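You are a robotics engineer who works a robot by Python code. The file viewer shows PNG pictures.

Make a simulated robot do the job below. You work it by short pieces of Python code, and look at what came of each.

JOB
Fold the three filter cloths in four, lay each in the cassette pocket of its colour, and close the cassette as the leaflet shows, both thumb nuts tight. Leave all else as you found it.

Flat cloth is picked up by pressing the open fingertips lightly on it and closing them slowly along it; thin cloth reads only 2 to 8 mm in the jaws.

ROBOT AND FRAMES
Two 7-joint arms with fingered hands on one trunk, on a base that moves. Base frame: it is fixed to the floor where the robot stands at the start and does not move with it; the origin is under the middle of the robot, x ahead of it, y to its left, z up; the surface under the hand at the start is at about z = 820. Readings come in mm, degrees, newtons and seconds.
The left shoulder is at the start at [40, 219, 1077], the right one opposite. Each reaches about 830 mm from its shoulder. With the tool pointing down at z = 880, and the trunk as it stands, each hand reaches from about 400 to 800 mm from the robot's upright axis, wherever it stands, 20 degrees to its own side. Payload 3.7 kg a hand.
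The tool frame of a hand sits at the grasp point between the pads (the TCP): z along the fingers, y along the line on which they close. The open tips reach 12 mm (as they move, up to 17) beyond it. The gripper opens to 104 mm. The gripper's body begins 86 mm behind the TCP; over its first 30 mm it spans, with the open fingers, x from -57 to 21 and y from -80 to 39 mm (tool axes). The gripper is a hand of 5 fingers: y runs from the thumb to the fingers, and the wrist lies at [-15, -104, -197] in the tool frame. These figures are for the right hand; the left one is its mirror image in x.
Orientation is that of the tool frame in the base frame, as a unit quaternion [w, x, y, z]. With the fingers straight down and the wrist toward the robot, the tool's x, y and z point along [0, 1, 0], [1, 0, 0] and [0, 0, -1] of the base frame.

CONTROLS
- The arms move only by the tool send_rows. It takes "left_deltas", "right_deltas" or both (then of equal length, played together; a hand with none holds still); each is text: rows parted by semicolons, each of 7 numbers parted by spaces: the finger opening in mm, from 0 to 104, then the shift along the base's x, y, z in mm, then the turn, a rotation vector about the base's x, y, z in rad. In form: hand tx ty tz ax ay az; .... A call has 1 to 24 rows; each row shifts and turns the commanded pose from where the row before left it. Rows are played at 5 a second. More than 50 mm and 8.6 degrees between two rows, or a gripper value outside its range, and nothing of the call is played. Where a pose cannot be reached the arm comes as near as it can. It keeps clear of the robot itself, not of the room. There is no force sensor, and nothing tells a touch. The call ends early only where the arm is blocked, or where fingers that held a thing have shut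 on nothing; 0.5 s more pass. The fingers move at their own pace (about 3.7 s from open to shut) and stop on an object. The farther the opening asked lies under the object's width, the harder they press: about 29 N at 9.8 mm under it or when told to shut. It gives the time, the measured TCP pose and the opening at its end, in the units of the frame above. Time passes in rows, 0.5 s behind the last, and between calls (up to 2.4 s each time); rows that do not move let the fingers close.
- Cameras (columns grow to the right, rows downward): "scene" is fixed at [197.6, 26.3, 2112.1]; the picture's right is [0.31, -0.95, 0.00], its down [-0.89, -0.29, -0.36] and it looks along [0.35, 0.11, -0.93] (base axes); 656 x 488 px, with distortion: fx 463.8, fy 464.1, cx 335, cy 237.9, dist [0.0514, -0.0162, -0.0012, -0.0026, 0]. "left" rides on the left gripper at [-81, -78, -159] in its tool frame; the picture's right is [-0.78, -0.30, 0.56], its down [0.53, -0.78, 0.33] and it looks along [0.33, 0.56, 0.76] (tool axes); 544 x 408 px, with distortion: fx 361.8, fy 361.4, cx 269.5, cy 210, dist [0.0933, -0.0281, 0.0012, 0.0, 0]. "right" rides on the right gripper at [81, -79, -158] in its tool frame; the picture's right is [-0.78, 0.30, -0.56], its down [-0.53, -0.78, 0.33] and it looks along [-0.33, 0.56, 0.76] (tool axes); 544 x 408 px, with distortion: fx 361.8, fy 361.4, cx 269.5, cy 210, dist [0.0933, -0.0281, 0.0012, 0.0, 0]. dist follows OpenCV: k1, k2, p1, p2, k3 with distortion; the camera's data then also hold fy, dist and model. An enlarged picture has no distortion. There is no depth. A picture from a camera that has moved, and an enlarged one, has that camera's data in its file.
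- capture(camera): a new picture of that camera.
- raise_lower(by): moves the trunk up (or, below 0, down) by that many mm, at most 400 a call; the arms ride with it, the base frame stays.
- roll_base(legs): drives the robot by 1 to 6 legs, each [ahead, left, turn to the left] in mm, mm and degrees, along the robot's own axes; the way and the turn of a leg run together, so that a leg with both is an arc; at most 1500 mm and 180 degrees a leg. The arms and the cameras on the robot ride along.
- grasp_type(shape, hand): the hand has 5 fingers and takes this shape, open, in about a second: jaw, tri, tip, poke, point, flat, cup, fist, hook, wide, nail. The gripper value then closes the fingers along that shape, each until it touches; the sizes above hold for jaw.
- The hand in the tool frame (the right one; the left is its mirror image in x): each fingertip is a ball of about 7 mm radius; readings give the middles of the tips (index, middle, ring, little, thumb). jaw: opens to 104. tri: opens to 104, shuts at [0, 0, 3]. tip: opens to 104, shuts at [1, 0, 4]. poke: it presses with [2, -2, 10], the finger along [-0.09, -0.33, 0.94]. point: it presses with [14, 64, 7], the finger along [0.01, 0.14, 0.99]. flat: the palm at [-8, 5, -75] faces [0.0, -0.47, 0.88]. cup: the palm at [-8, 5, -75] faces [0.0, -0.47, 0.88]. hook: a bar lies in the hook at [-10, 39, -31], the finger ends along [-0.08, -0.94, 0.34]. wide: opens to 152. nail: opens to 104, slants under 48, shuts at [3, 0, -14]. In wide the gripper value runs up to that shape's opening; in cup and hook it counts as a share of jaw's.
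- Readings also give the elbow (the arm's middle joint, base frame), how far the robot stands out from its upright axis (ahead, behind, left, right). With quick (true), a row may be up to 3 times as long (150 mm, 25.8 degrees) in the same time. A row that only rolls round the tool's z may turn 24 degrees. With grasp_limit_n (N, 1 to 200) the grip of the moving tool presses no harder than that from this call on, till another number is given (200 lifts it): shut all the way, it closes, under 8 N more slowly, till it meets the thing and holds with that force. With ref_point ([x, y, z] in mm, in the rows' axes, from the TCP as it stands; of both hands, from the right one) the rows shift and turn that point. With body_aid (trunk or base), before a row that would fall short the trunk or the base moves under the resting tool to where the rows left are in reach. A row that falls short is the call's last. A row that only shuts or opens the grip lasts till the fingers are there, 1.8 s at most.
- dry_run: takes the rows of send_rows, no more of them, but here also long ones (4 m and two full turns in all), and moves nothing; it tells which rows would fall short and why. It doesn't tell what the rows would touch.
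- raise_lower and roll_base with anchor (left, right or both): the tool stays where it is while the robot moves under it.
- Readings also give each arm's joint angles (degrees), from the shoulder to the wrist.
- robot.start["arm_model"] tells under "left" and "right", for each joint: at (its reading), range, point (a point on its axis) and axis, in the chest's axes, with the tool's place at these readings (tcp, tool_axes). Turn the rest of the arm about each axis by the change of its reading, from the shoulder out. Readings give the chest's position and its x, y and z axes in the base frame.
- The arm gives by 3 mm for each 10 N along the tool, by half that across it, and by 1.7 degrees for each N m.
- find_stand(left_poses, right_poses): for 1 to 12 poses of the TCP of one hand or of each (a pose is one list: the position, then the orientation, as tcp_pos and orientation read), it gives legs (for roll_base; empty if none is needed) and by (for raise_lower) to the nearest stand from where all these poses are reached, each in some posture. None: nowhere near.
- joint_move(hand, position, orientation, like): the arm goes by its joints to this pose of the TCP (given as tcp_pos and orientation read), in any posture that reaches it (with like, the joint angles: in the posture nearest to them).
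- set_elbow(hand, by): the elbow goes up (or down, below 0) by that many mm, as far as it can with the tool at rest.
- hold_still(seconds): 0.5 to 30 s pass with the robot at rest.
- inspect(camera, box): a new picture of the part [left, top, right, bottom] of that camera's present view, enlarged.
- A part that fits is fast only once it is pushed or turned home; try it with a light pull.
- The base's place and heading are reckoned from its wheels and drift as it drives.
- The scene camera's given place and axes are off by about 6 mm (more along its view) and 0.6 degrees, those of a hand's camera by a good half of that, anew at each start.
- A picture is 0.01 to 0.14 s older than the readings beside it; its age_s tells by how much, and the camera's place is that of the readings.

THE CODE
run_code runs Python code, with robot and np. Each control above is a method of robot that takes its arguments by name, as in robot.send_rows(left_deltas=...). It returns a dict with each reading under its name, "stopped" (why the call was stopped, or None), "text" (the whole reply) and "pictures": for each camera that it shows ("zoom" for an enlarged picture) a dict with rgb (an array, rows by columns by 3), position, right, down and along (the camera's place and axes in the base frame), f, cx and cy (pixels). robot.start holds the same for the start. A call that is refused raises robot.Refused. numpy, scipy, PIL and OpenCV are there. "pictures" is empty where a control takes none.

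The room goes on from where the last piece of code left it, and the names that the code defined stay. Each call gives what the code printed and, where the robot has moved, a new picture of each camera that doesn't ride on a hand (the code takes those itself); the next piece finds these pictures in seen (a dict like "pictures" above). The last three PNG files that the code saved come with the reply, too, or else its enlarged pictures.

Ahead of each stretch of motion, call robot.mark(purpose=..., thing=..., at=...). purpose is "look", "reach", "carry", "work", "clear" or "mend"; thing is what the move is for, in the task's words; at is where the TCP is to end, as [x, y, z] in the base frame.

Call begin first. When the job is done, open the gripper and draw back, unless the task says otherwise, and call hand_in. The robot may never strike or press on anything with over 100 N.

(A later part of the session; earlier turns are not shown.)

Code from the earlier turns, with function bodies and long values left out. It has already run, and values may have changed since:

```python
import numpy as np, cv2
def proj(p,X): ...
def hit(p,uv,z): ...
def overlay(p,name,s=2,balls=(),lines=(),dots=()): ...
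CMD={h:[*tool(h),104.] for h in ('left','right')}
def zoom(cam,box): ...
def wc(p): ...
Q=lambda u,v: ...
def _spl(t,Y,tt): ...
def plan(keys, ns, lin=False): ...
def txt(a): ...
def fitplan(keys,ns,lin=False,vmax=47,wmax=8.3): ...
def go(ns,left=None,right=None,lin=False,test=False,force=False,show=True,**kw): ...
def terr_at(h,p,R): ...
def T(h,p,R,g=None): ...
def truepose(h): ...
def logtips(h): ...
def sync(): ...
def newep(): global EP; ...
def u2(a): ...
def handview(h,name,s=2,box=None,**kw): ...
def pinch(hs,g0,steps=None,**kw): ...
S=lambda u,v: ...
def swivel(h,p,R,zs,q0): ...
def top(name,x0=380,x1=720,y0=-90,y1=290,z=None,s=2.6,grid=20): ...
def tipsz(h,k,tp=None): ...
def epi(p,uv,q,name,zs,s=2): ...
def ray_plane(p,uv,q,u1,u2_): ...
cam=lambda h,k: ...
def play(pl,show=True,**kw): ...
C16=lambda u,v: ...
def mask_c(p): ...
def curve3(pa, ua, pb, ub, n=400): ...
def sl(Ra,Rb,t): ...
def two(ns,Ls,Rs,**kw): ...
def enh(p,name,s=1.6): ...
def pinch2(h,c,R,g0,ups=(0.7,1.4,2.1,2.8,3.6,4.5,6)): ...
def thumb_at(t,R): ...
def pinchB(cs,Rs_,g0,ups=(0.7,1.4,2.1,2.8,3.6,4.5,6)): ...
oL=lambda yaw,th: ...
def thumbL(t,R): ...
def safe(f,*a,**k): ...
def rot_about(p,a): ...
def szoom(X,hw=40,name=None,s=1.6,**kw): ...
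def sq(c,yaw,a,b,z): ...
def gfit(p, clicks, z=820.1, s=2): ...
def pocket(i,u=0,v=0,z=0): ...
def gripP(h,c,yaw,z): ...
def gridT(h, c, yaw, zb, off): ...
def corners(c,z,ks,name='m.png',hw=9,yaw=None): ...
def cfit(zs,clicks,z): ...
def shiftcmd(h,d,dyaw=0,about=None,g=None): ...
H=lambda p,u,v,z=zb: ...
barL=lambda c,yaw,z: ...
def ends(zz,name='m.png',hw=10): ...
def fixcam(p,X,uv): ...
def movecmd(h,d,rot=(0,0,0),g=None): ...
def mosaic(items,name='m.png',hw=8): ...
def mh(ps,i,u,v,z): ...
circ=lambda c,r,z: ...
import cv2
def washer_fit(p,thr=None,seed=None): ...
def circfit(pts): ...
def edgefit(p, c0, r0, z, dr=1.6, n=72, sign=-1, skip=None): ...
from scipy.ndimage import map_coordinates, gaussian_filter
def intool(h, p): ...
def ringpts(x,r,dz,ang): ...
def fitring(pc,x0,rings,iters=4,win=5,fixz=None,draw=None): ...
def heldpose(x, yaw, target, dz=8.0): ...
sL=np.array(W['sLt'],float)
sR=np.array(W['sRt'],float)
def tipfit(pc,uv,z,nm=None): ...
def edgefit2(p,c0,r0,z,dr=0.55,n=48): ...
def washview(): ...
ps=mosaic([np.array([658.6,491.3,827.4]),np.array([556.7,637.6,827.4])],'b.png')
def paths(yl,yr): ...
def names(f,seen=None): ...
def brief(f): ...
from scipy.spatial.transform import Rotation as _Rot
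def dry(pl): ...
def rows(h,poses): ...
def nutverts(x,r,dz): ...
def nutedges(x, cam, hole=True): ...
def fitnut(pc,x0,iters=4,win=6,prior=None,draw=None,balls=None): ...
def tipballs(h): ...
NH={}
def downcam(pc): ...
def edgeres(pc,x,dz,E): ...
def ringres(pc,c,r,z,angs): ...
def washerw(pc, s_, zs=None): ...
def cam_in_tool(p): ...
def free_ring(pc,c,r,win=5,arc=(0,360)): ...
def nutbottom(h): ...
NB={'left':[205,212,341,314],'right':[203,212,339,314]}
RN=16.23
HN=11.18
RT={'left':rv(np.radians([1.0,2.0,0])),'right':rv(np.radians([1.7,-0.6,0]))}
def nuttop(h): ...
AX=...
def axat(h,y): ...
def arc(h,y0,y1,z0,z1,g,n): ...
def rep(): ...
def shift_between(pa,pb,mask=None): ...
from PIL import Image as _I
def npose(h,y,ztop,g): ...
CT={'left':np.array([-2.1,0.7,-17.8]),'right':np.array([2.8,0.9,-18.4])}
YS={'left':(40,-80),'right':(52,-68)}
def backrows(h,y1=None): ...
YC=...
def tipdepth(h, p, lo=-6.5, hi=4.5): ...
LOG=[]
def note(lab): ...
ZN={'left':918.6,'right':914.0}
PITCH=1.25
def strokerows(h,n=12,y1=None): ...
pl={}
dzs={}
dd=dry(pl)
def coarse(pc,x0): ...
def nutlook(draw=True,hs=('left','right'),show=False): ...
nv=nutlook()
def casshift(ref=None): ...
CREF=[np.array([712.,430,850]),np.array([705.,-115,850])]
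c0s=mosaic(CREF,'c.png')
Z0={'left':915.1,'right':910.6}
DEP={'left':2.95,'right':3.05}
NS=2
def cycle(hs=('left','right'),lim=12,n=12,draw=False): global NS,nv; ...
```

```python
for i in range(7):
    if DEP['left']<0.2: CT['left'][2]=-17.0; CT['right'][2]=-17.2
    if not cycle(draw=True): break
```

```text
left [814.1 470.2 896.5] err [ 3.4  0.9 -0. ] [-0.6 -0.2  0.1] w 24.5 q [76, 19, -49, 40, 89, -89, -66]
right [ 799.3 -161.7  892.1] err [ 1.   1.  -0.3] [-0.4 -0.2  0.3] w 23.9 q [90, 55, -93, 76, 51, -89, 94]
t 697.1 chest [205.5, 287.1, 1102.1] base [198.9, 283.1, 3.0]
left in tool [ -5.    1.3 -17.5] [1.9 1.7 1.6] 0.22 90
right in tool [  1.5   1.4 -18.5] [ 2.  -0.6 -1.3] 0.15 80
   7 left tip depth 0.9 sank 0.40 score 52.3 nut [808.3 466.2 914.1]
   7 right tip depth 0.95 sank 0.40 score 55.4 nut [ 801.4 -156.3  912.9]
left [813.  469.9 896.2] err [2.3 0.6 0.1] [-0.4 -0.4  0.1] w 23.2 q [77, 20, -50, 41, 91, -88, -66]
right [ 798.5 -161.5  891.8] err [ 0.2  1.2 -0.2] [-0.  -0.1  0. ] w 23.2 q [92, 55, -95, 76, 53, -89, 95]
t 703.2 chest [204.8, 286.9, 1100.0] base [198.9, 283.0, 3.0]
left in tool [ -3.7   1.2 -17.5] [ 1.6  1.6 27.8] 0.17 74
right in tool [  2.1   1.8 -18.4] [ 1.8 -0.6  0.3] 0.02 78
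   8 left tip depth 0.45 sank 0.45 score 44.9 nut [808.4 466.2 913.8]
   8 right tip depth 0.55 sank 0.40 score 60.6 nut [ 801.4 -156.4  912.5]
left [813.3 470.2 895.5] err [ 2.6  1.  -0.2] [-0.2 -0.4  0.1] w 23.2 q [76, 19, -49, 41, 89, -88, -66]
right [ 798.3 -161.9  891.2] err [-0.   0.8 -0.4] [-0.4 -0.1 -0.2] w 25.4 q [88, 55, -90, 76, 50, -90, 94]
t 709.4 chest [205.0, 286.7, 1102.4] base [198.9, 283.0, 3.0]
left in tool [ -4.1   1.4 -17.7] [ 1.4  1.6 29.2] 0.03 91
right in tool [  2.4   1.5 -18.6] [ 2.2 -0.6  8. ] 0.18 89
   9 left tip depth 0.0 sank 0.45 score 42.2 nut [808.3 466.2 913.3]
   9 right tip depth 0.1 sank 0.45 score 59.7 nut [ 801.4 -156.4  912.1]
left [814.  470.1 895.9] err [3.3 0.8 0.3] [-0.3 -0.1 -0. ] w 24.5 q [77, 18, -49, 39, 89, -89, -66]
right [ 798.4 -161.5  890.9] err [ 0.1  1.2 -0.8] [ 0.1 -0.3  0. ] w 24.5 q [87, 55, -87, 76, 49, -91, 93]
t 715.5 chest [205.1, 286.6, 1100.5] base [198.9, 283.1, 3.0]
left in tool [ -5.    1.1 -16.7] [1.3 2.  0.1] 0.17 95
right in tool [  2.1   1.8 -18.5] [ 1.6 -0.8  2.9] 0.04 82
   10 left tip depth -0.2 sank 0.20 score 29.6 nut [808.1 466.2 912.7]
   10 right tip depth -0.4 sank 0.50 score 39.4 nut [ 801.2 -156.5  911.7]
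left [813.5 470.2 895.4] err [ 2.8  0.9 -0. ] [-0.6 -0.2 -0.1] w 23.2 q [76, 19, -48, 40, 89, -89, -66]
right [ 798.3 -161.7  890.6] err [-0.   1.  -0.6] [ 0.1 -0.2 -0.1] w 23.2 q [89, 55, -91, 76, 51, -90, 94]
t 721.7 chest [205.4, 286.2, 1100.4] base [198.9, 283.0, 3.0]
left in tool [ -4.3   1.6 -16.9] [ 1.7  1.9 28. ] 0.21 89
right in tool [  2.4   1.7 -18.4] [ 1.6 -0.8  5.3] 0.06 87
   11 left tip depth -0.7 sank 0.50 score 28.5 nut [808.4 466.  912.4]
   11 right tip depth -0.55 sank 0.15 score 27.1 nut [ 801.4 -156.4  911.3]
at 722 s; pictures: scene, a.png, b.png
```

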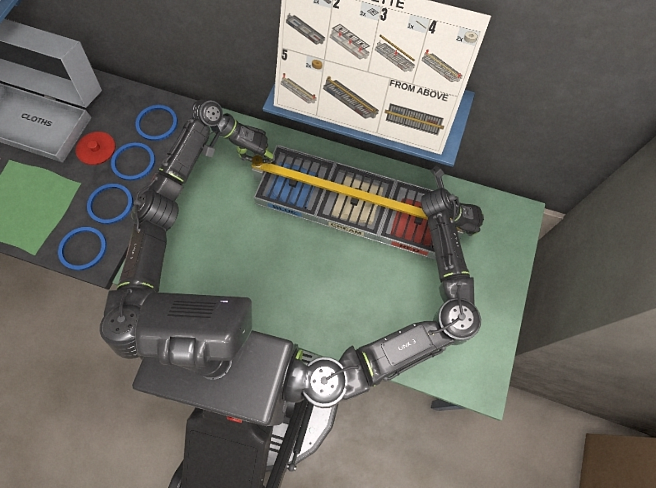

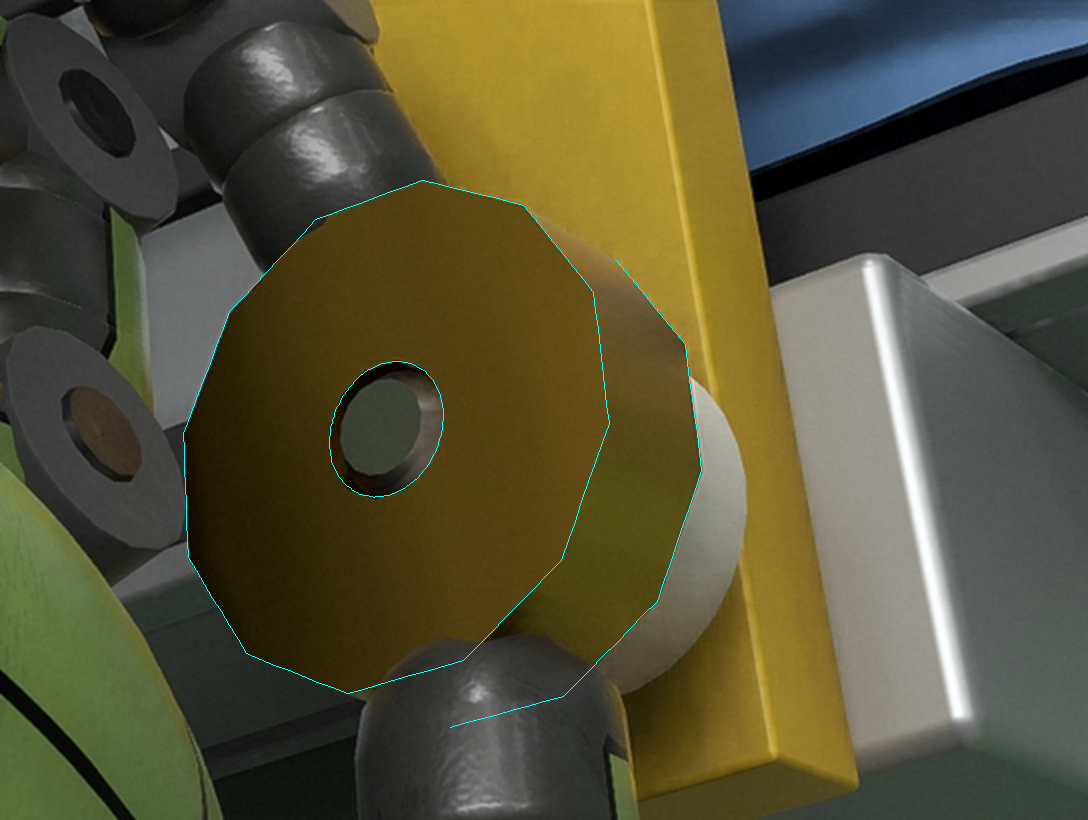

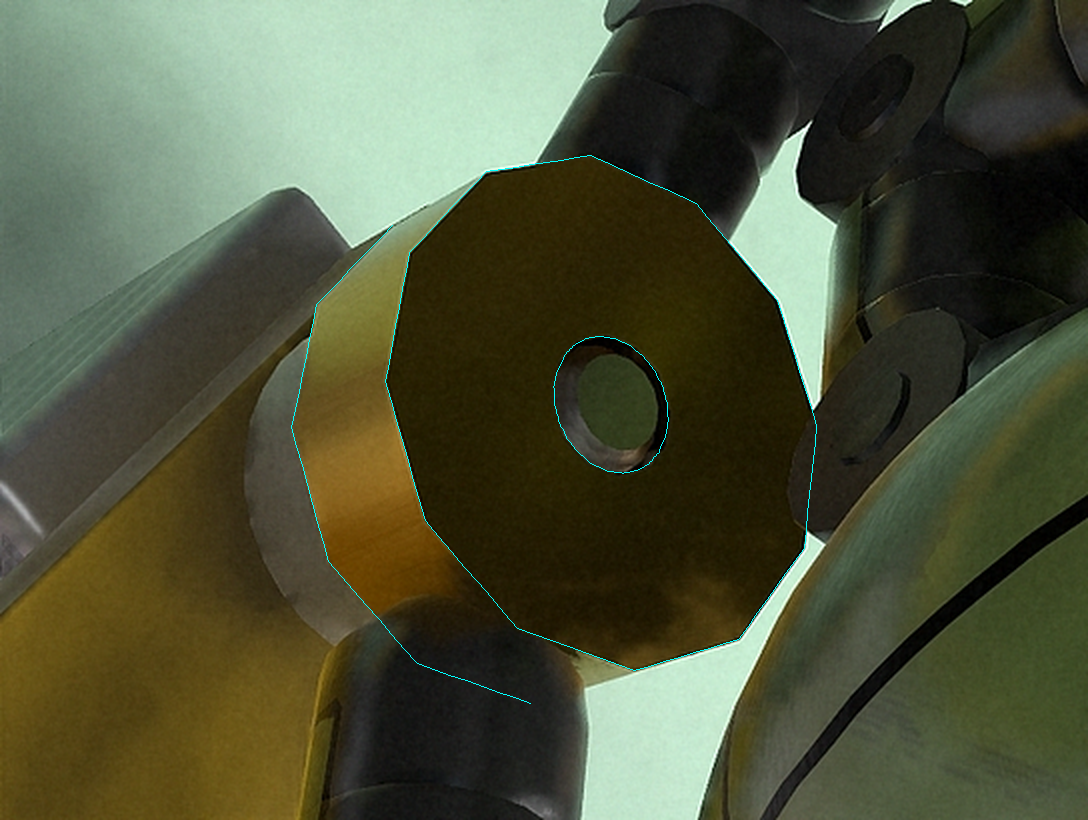

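```python
def tipdepth(h,p,lo=-6.5,hi=4.5):
    pc=intool(h,p); x=NH[h]; g=gaussian_filter(np.sqrt(pc['rgb'].astype(float))*16,(0.7,0.7,0))
    gm=np.sqrt(sum(np.gradient(g[:,:,c],axis=a)**2 for c in range(3) for a in(0,1)))
    C=np.array(pc['position']); far=np.arctan2(x[1]-C[1],x[0]-C[0]); best=(-1,0,0)
    for r in(2.9,3.0,3.1):
      for lat in np.arange(-0.3,0.31,0.1):
        for d in np.arange(lo,hi,0.05):
            xx=x.copy(); xx[:2]+=lat*np.array([-np.sin(far),np.cos(far)])
            uv=np.array(proj(pc,ringpts(xx,r,d,np.radians(np.arange(0,360,10.))))); s=np.sqrt(map_coordinates(gm,[uv[:,1],uv[:,0]],order=1)).mean()**2
            if s>best[0]: best=(s,d,r)
    return round(float(best[1]),2),round(float(best[0]),1)
print({h:tipdepth(h,nv[h],-2,0.5) for h in NB})
DEP={h:tipdepth(h,nv[h],-2,0.5)[0] for h in NB}
for i in range(7):
    if not cycle(draw=True): break
```

```text
{'left': (-0.7, 31.8), 'right': (-0.65, 33.7)}
left [813.2 469.9 895.6] err [2.5 0.6 0.7] [-0.6 -0.2 -0. ] w 22.6 q [76, 19, -48, 40, 89, -89, -66]
right [ 798.4 -161.7  890.4] err [ 0.1  1.  -0.6] [ 0.1 -0.1  0. ] w 24.5 q [90, 55, -93, 76, 52, -89, 94]
t 728.3 chest [204.8, 286.2, 1101.0] base [198.9, 283.1, 3.0]
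left in tool [ -3.9   1.2 -16.3] [ 1.6  1.9 -0.3] 0.19 90
right in tool [  2.2   1.7 -18.1] [ 1.6 -0.7 11. ] 0.23 83
   12 left tip depth -1.1 sank 0.40 score 29.3 nut [808.4 466.1 912. ]
   12 right tip depth -1.15 sank 0.50 score 34.0 nut [ 801.4 -156.5  910.8]
left [812.2 469.  894.2] err [ 1.5 -0.3 -0.3] [-0.5  0.3  0.1] w 22.0 q [76, 19, -48, 40, 89, -89, -66]
right [ 797.8 -161.9  889.9] err [-0.5  0.8 -0.6] [ 0.2 -0.1  0.2] w 23.9 q [90, 55, -92, 76, 52, -90, 94]
t 734.6 chest [204.4, 285.7, 1098.9] base [198.8, 283.0, 3.0]
left in tool [ -3.1   0.5 -17.4] [ 1.6  2.2 26. ] 0.19 75
right in tool [  2.9   1.6 -18.3] [ 1.5 -0.7  6.3] 0.18 90
   13 left tip depth -1.35 sank 0.25 score 25.8 nut [808.2 466.1 911.7]
   13 right tip depth -1.35 sank 0.20 score 29.1 nut [ 801.3 -156.4  910.6]
left [817.1 471.2 893.2] err [ 6.4  1.9 -1.1] [-0.4  0.   0.3] w 15.2 q [77, 19, -48, 40, 89, -89, -66]
right [ 801.4 -159.5  889.6] err [ 3.1  3.2 -0.7] [-0.2 -0.2  0. ] w 16.1 q [88, 55, -89, 77, 50, -91, 93]
t 740.8 chest [208.8, 287.3, 1096.5] base [198.9, 282.9, 3.0]
left in tool [  1.4   5.7 -18.6] [ 0.9  1.9 24.6] 0.22 25
right in tool [  1.1  -2.4 -16.4] [ 0.9 -0.5 -2.1] 0.64 35
   14 left tip depth -1.25 sank -0.10 score 4.1 nut [818.5 464.  911.8]
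   14 right tip depth -2.55 sank 1.20 score 10.2 nut [ 801.8 -150.9  908.2]
at 741 s; pictures: scene, a.png, b.png
```

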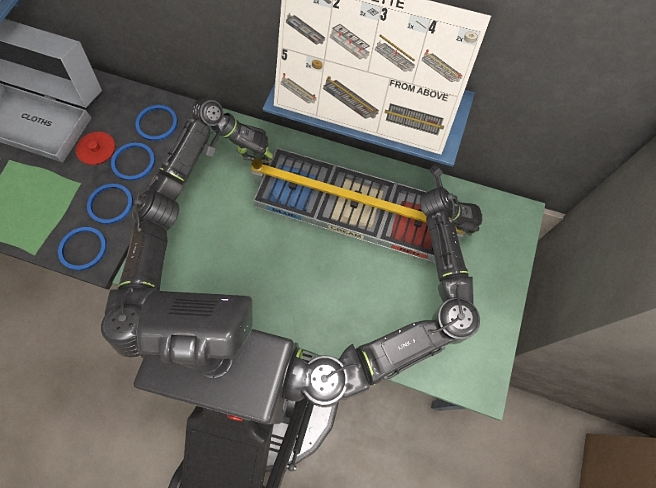

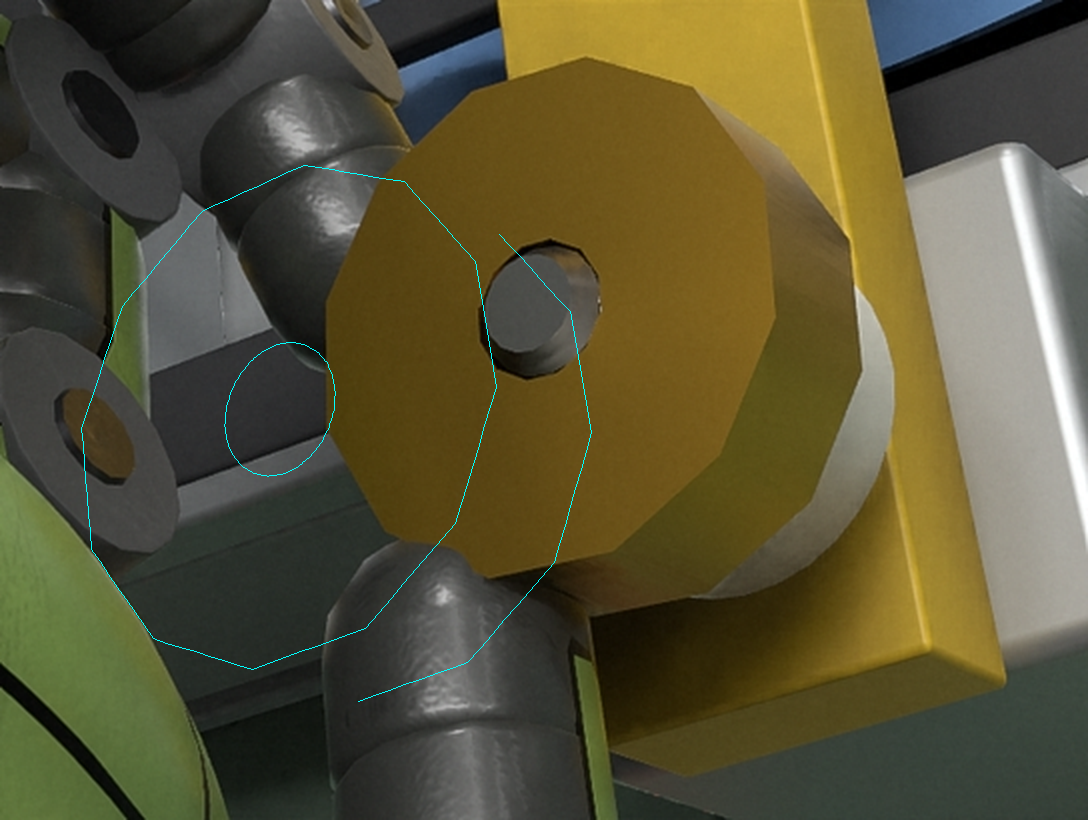

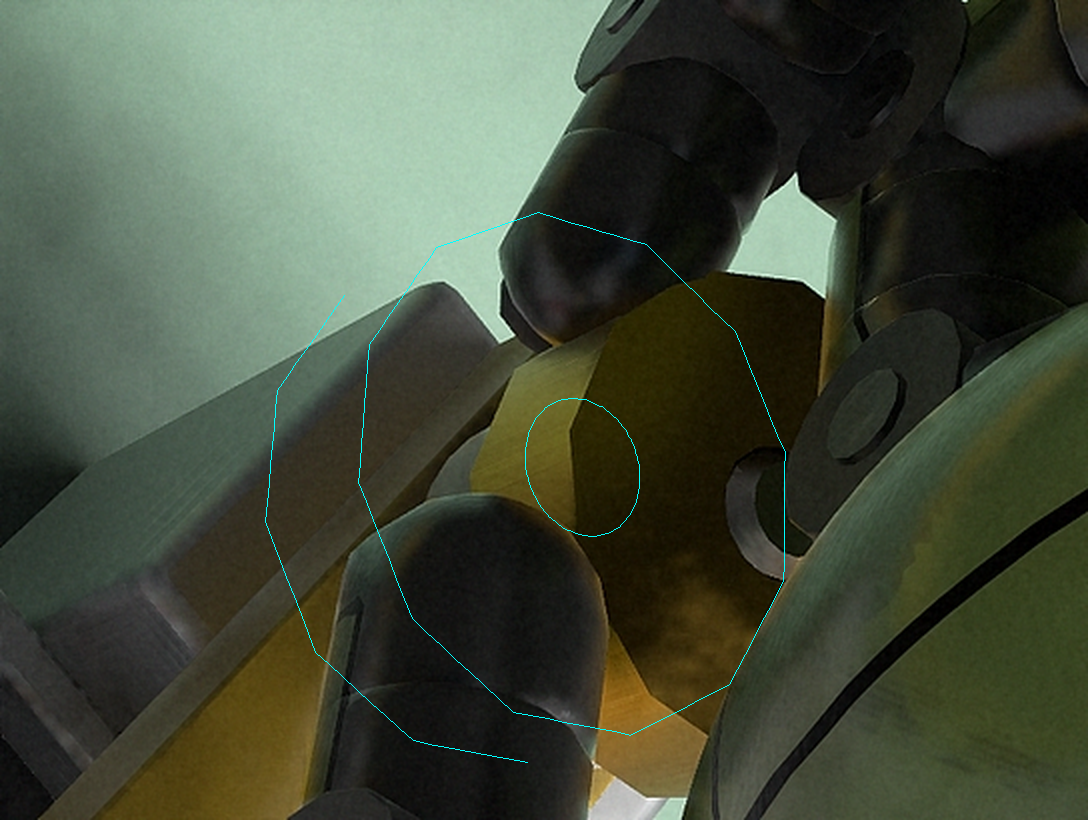

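```python
pl_=zoom('left',[235,200,355,290]); pc=intool('left',pl_)
x0=np.r_[hit(pc,np.array(proj(pc,np.array([hit(intool('left',nv['left']),(540/2,309/2),-17)])))[0],-17),np.radians([1.3,2,0])]
x=coarse(pc,x0); x,e,n=fitnut(pc,x,iters=5,win=5,balls=tipballs('left')); NH['left']=x
print(x[:3].round(2),np.degrees(x[3:]).round(1),e,n,'world',nuttop('left').round(1),tipdepth('left',pl_,-3,0))
ang=np.radians(np.arange(130,300,5.))
overlay(pc,'a.png',s=2,lines=[np.r_[nutverts(x,RN,0),nutverts(x,RN,0)[:1]],nutverts(x,RN,HN)]+[ringpts(x,12.02,HN+8+gp,ang) for gp in(0,3.3)])
ps5=mosaic([sL+[-6,0,-8],sR+[-6,0,-8]],'b.png')
c1s=mosaic(CREF,'c.png')
im=np.vstack([np.hstack([c0s[0]['rgb'],c0s[1]['rgb']]),np.hstack([c1s[0]['rgb'],c1s[1]['rgb']])]); _I.fromarray(im).save('c.png')
logtips('left'); logtips('right')
```

```text
[-18.89   1.69 -17.98] [1.5 2.  2.1] 0.23654191457283222 110 world [797.8 464.3 911.9] (-1.4, 27.0)
left nail 15.2 [[-3.0, 14.4, -13.4], [8.9, -2.2, -59.1], [24.9, -4.4, -64.9], [36.6, -6.2, -69.7], [-1.9, -14.7, -16.6]]
right nail 16.1 [[3.3, 13.0, -14.6], [-8.8, -2.9, -57.7], [-24.1, -3.5, -66.9], [-36.5, -5.5, -71.2], [5.4, -14.6, -16.4]]
at 741 s; pictures: a.png, b.png, c.png
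```

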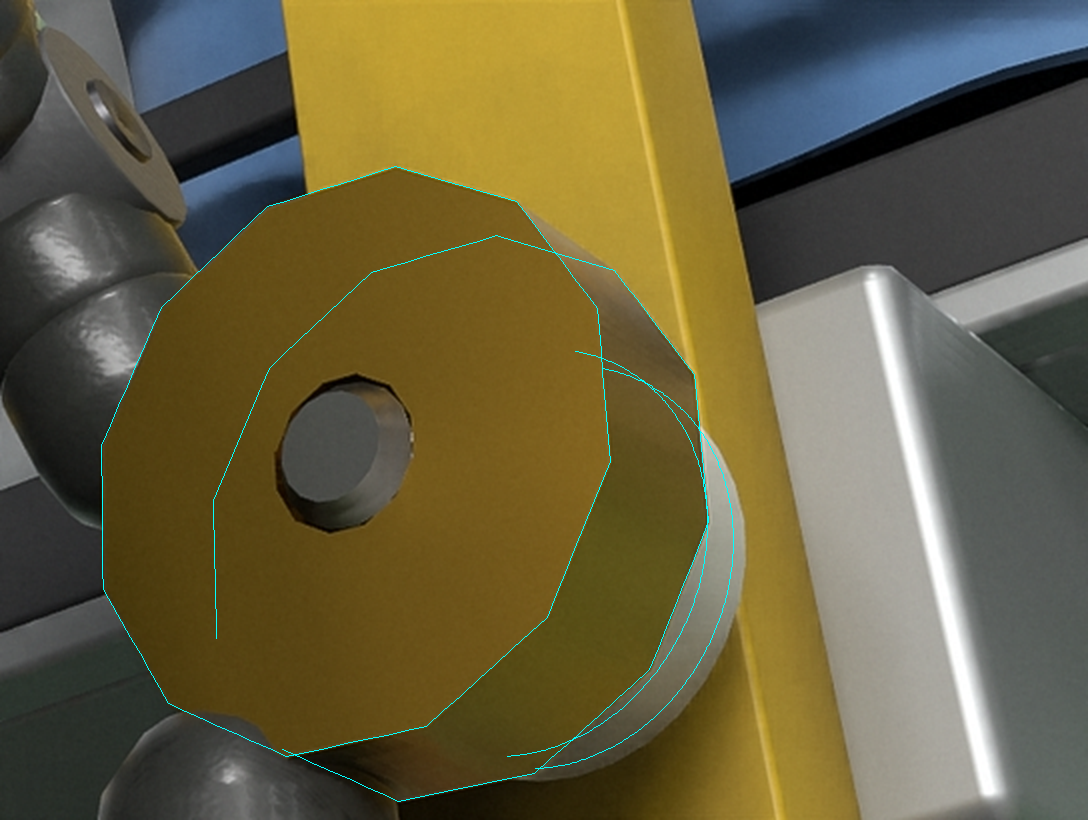

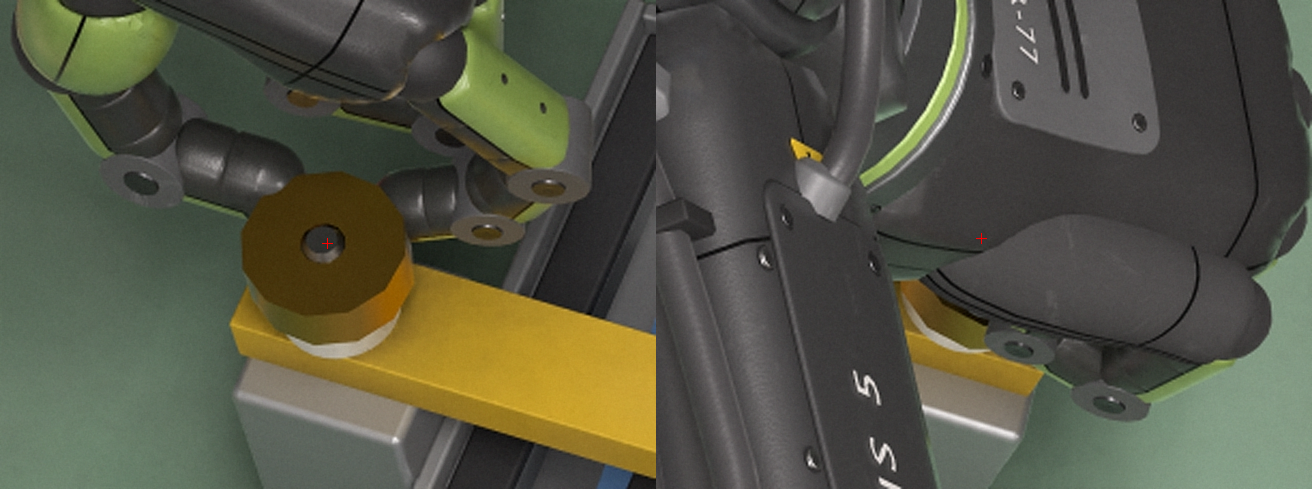

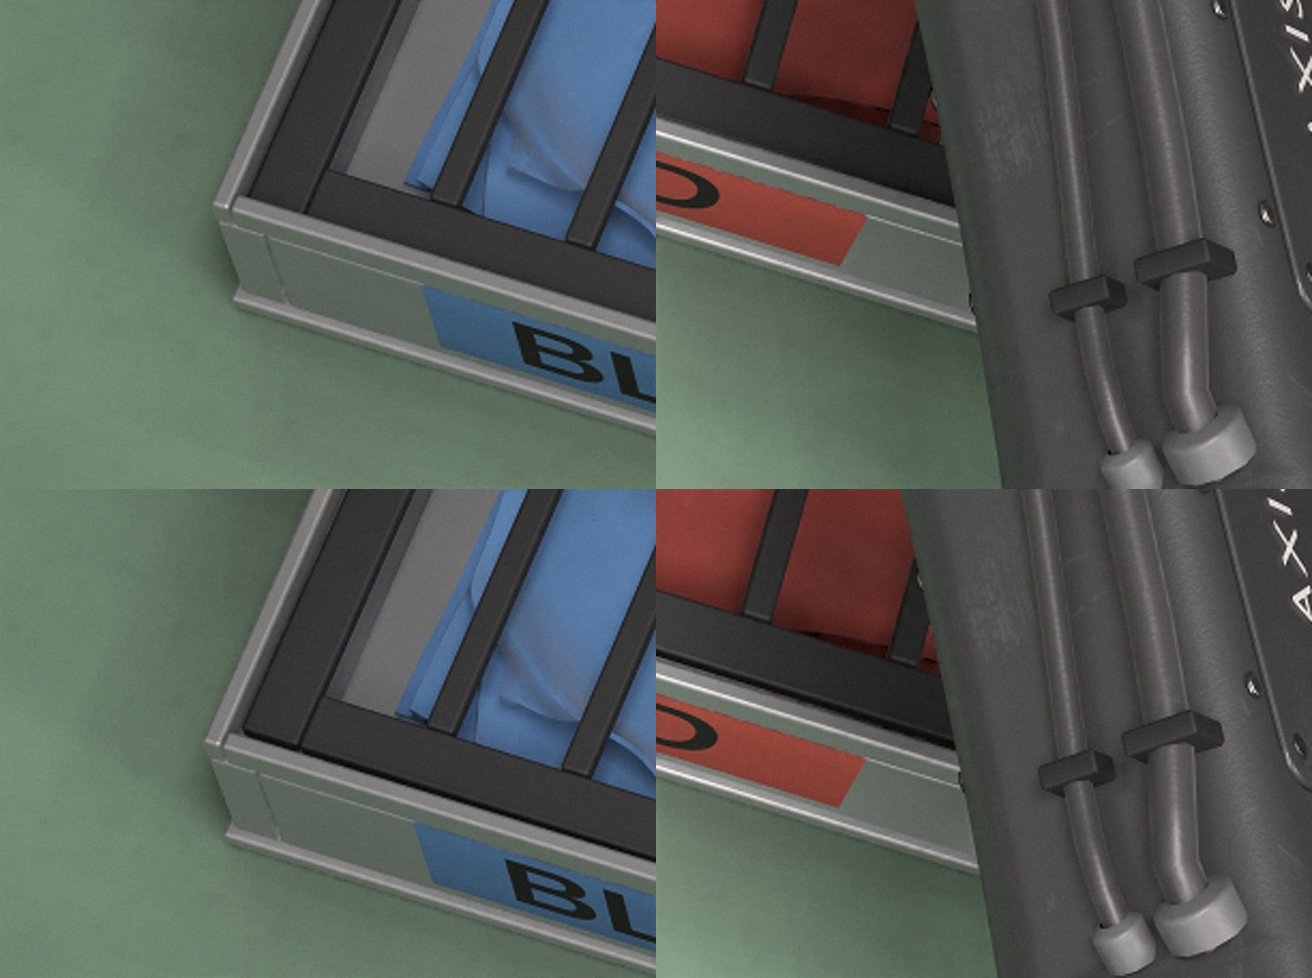

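```python
tiles=[]
for i in(0,1):
    pc=wc(ps[i]); c=np.array([658.95,491.68]) if i==0 else np.array([556.95,637.97])
    uv=np.array(proj(pc,np.array([[c[0],c[1],826.6]])))[0]; u0,v0=int(uv[0])-40,int(uv[1])-40
    im=ps[i]['rgb'][v0:v0+80,u0:u0+80].astype(float); im=(np.clip(im/110,0,1)**0.7*255).astype(np.uint8)
    im=cv2.resize(im,None,fx=8,fy=8,interpolation=cv2.INTER_CUBIC).copy()
    for H_,col in((0,(0,255,255)),(11.2,(255,0,0)),(14.5,(255,255,0))):
        q=np.array(proj(pc,np.array(circ(c,4.25,826.6-H_)))); q=((q-[u0,v0]+0.5)*8).astype(np.int32)
        for pnt in q: cv2.circle(im,tuple(int(t) for t in pnt),2,col,-1)
    tiles.append(im)
_I.fromarray(np.hstack(tiles)).save('a.png')
z1=zoom('scene',[322,74,336,86]); z2=zoom('scene',[367,104,381,116])
_I.fromarray(np.hstack([z1['rgb'],z2['rgb']])).save('b.png')
```

```text
at 741 s; pictures: a.png, b.png
```

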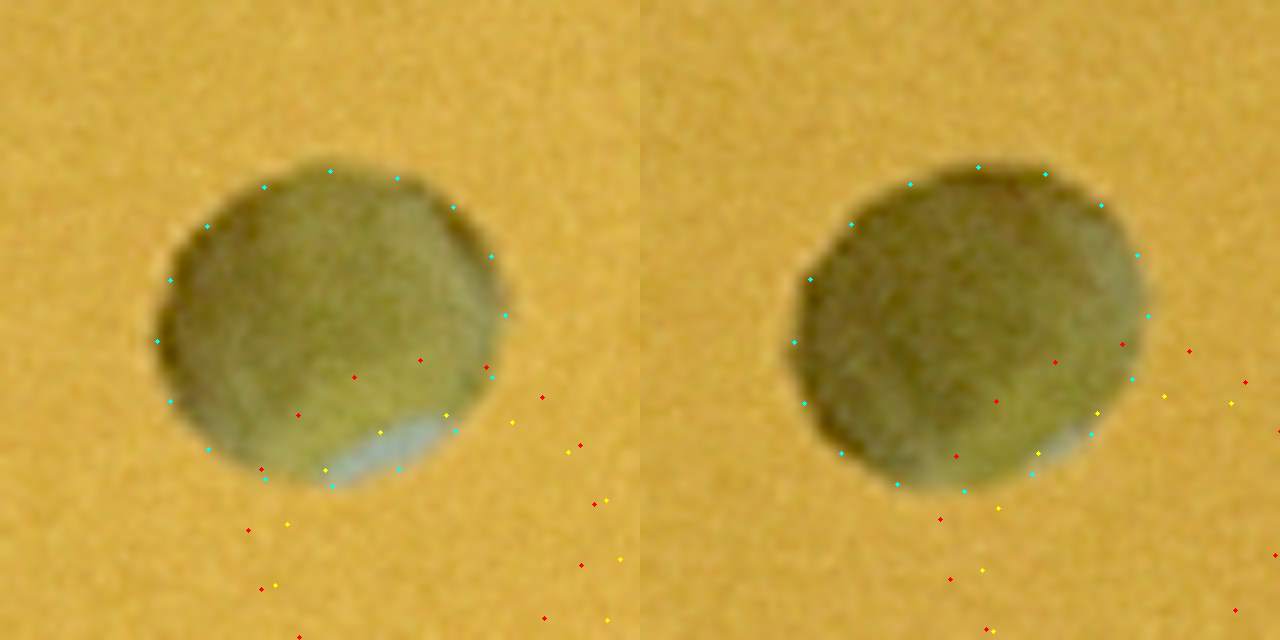

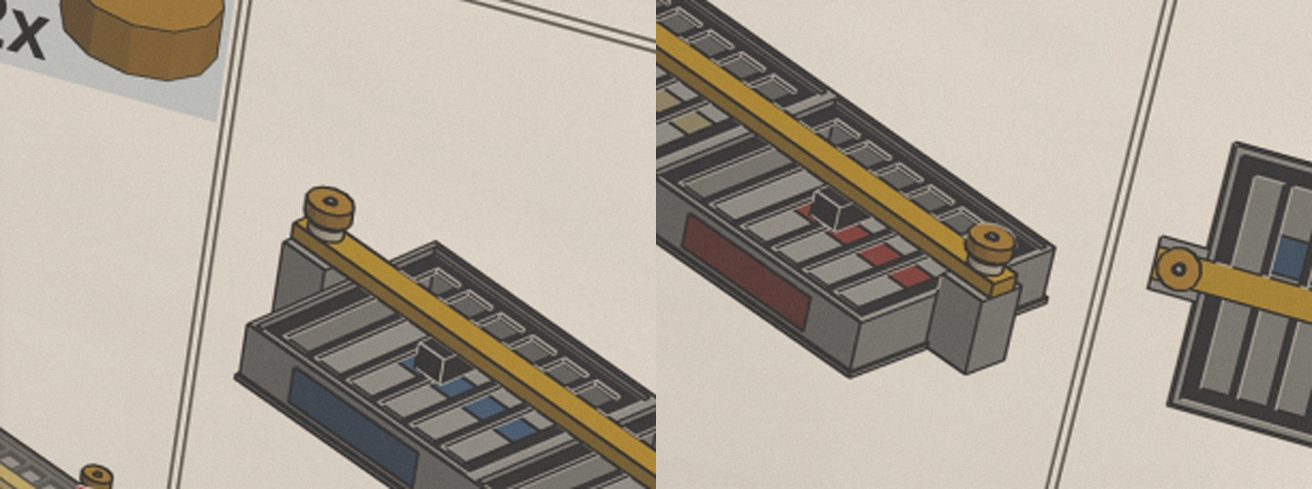

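```python
dL=mh(c1s,0,208,742-489,860)-mh(c0s,0,218,207,860); dR=mh(c1s,1,864,757-489,850)-mh(c0s,1,866,216,850); print(dL,dR)
pr_=zoom('right',[245,225,365,315]); pc=intool('right',pr_)
c=hit(intool('right',nv['right']),(783/2,515/2),-18.3); print(c)
x=coarse(pc,np.r_[c,np.radians([1.7,-0.6,0])]); x,e,n=fitnut(pc,x,iters=5,win=5,balls=tipballs('right'),prior=[(2,-18.3,0.3),(3,0.03,0.005),(4,-0.01,0.005)],draw='a.png'); NH['right']=x
print(x[:3].round(2),np.degrees(x[3:]).round(1),e,n,'world',nuttop('right').round(1))
print(LOG[-8:])
```

```text
[-9.77936938 -1.77441751  0.        ] [-10.07377045  -2.05811202   0.        ]
[-12.58903834   1.19663251 -18.3       ]
[-12.05   0.98 -18.5 ] [ 1.8 -0.5 19.3] 0.2705427814301199 52 world [ 790.8 -159.   910.2]
[(11, 'left', -0.7, np.float64(27.970315030446116)), (11, 'right', -0.55, np.float64(5.264352117969548)), (12, 'left', -1.1, np.float64(-0.27969591891398904)), (12, 'right', -1.15, np.float64(11.04008836968392)), (13, 'left', -1.35, np.float64(25.97573878062247)), (13, 'right', -1.35, np.float64(6.2797164421430764)), (14, 'left', -1.25, np.float64(24.606076512845917)), (14, 'right', -2.55, np.float64(-2.1422720675728413))]
at 741 s; pictures: a.png
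```

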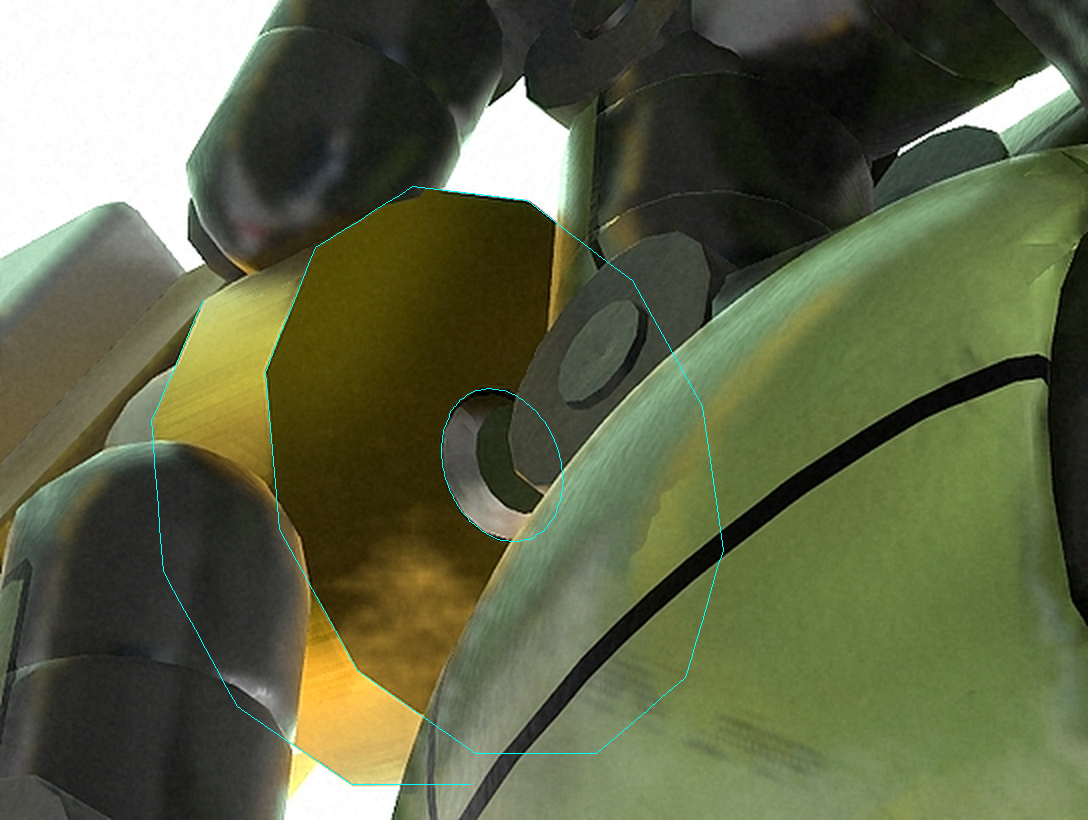

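```python
sh=np.array([-10.3,-2.1])
AX={'left':{40:np.array([810.2,470.3])+sh,-15:np.array([811.0,469.0])+sh,-80:np.array([808.3,466.2])+sh,-90:np.array([808.0,465.8])+sh},
    'right':{46:np.array([802.9,-154.6])+sh,-9:np.array([802.9,-156.2])+sh,-59:np.array([801.7,-156.4])+sh,-75:np.array([801.2,-156.4])+sh}}
CT={'left':np.array([-2.3,1.0,-18.5]),'right':np.array([2.6,1.2,-18.8])}
ZN={'left':911.8+2.1,'right':910.5-1.0}
YT={'left':-37.1,'right':-42.3}
pl={}
for h in NB:
    c=CMD[h]; y0=YC[h]
    pl[h]=[(c[0],c[1],42)]+[npose(h,y0+(YT[h]-y0)*t,ZN[h],42) for t in(0.03,0.15,0.33,0.52,0.71,0.89,1.0)]
dd=dry(pl); print(dd)
robot.mark(purpose='mend',thing='thumb nuts',at=[800,466,894])
play(pl); YC=dict(YT)
nv=nutlook(); rep(); print({h:tipdepth(h,nv[h],-2.5,0) for h in NB}); logtips('left'); logtips('right')
```

```text
every row is in reach
left [800.9 472.5 893.3] err [-1.3  2.3 -0.9] [-0.2 -0.1  0. ] w 42.2 q [66, 33, -50, 78, 69, -72, -6]
right [ 786.7 -162.9  887.8] err [-2.4  2.1 -1. ] [-0.   0.1 -0.1] w 42.2 q [86, 65, -87, 86, 52, -75, 72]
t 744.1 chest [202.3, 287.0, 1100.2] base [198.9, 283.1, 3.0]
left in tool [ -2.8   4.1 -18.9] [ 1.5  2.6 13.6] 0.13 114
right in tool [  2.2   4.5 -19.9] [ 1.7 -0.6 14.8] 0.09 110
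left yaw -37.0 nut [800.7  466.02 912.17] ax [799.8 466. ] nut phase(world) 24.4 elbow [475.0, 680.9, 1000.1]
right yaw -42.4 nut [ 791.71 -158.63  910.59] ax [ 791.8 -158.4] nut phase(world) 17.8 elbow [417.9, -198.9, 1089.9]
{'left': (-1.3, 29.6), 'right': (-1.35, 34.4)}
left nail 42.2 [[-1.7, 27.9, -14.4], [8.6, -4.0, -47.8], [25.5, -6.2, -55.6], [36.6, -8.1, -62.6], [-0.9, -28.6, -14.9]]
right nail 42.2 [[1.1, 28.4, -14.0], [-8.6, -4.1, -47.6], [-25.4, -8.1, -55.9], [-37.3, -8.3, -62.1], [1.5, -30.3, -15.6]]
at 744 s; pictures: scene, a.png, b.png
```

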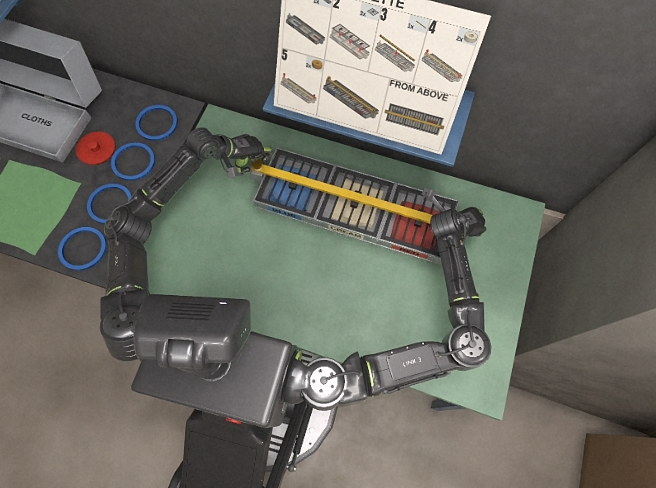

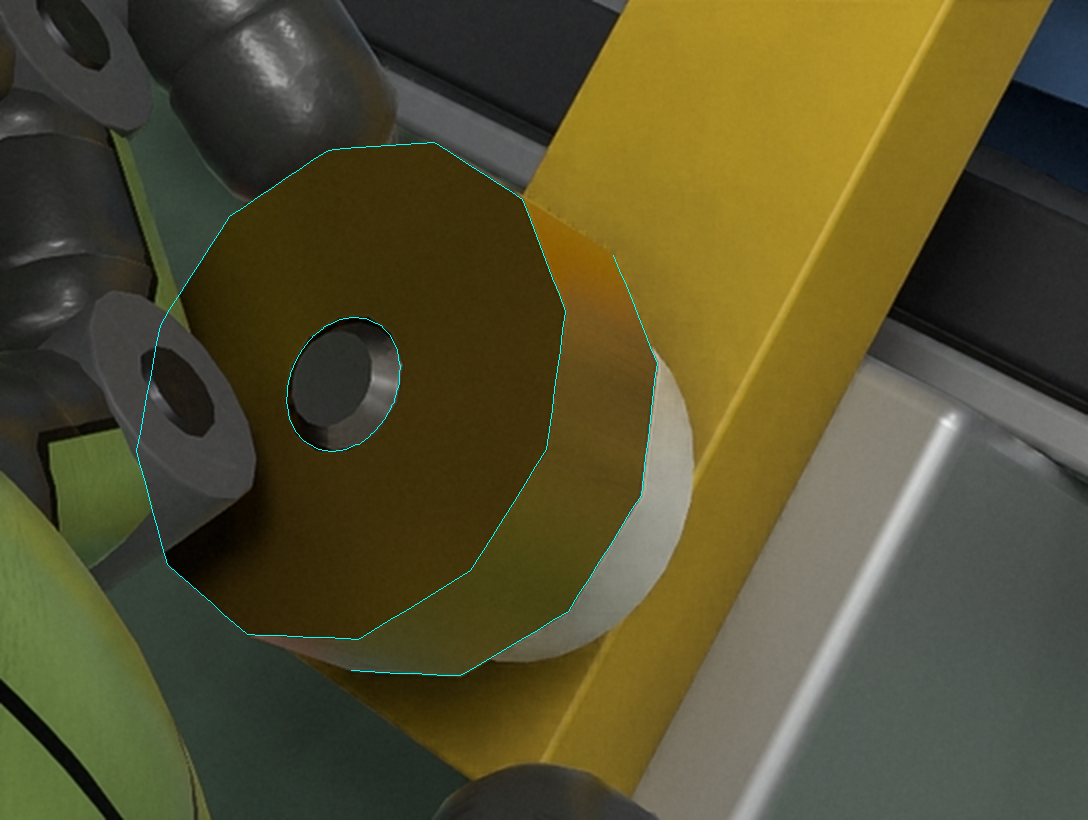

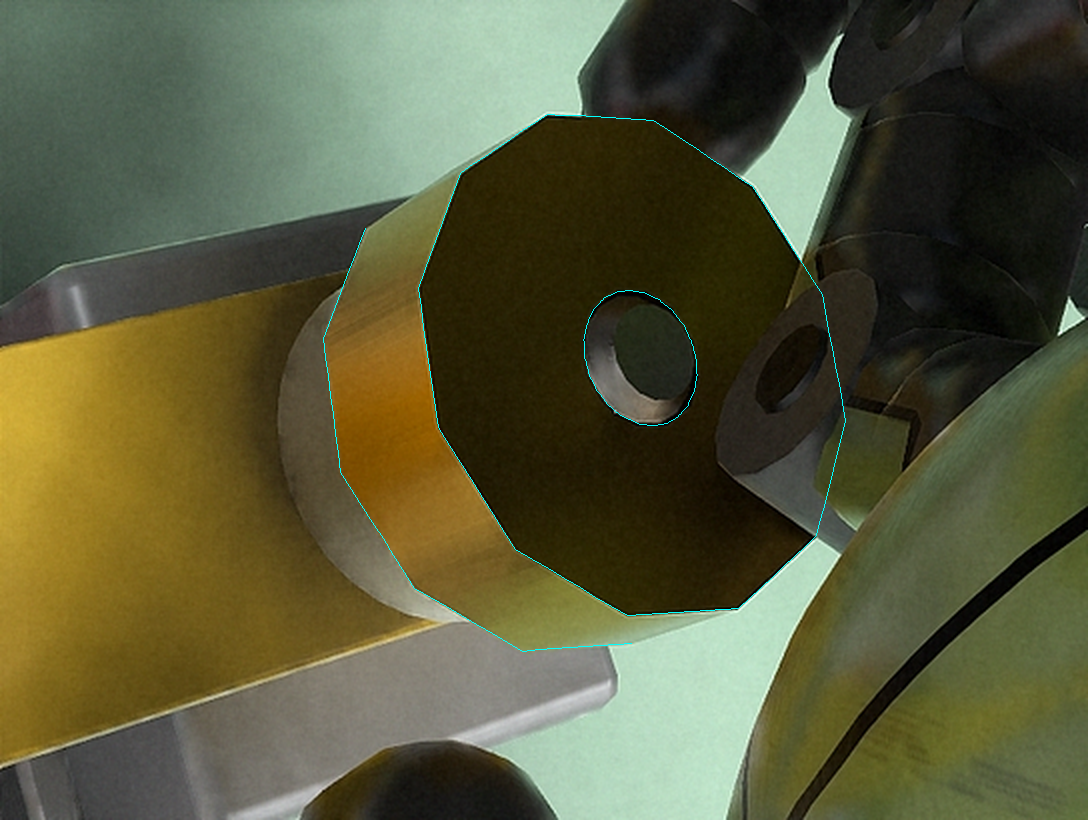

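```python
for k in AX['left']: AX['left'][k]=AX['left'][k]+[0.7,0]
robot.mark(purpose='work',thing='thumb nuts',at=[801,467,893])
pl={h:[npose(h,YC[h],ZN[h],42)]*2+[npose(h,YC[h],ZN[h],0)]*3 for h in NB}
play(pl,grasp_limit_n=200)
nv=nutlook(draw=False); rep()
okc=all(np.linalg.norm((NH[h][:3]-CT[h])[:2])<2.2 for h in NB); print('centred',okc)
if okc:
    pl={h:arc(h,YC[h],YC[h]-12,ZN[h],ZN[h],0,4) for h in NB}; play(pl)
    for h in NB: YC[h]-=12
nv=nutlook(); rep(); logtips('left'); logtips('right')
```

```text
left [802.  473.1 893. ] err [-0.9  2.8 -1.2] [-0.1 -0.   0. ] w 25.7 q [66, 33, -50, 78, 69, -72, -6]
right [ 785.8 -164.3  886.5] err [-3.3  0.8 -2.3] [-0.1  0.2 -0.2] w 27.6 q [86, 65, -87, 86, 52, -75, 72]
t 746.8 chest [202.6, 286.5, 1100.2] base [198.9, 283.1, 3.0]
left in tool [ -3.9   3.5 -19.1] [ 1.2  2.3 14. ] 0.23 81
right in tool [  3.9   4.4 -21.1] [ 1.6 -0.4 14.8] 0.19 83
left yaw -37.0 nut [800.69 466.   912.03] ax [800.5 466. ] nut phase(world) 24.0 elbow [475.0, 680.9, 1000.1]
right yaw -42.5 nut [ 791.9  -158.73  910.57] ax [ 791.8 -158.4] nut phase(world) 17.7 elbow [417.0, -199.1, 1090.1]
centred False
left in tool [ -3.9   3.5 -19.1] [ 1.2  2.4 13.8] 0.23 81
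right in tool [  3.9   4.4 -21.2] [ 1.6 -0.4 14.9] 0.23 83
left yaw -37.0 nut [800.68 466.   912.05] ax [800.5 466. ] nut phase(world) 24.1 elbow [475.0, 680.9, 1000.1]
right yaw -42.5 nut [ 791.9  -158.72  910.59] ax [ 791.8 -158.4] nut phase(world) 17.6 elbow [417.0, -199.1, 1090.1]
left nail 25.7 [[-1.5, 21.2, -14.1], [9.0, -3.7, -55.8], [25.0, -5.5, -64.1], [37.7, -6.7, -68.7], [-3.0, -17.3, -15.5]]
right nail 27.6 [[2.2, 22.3, -15.5], [-10.0, -3.8, -57.9], [-25.4, -7.2, -62.9], [-36.2, -5.4, -68.9], [1.9, -17.1, -16.4]]
at 747 s; pictures: scene, a.png, b.png
```

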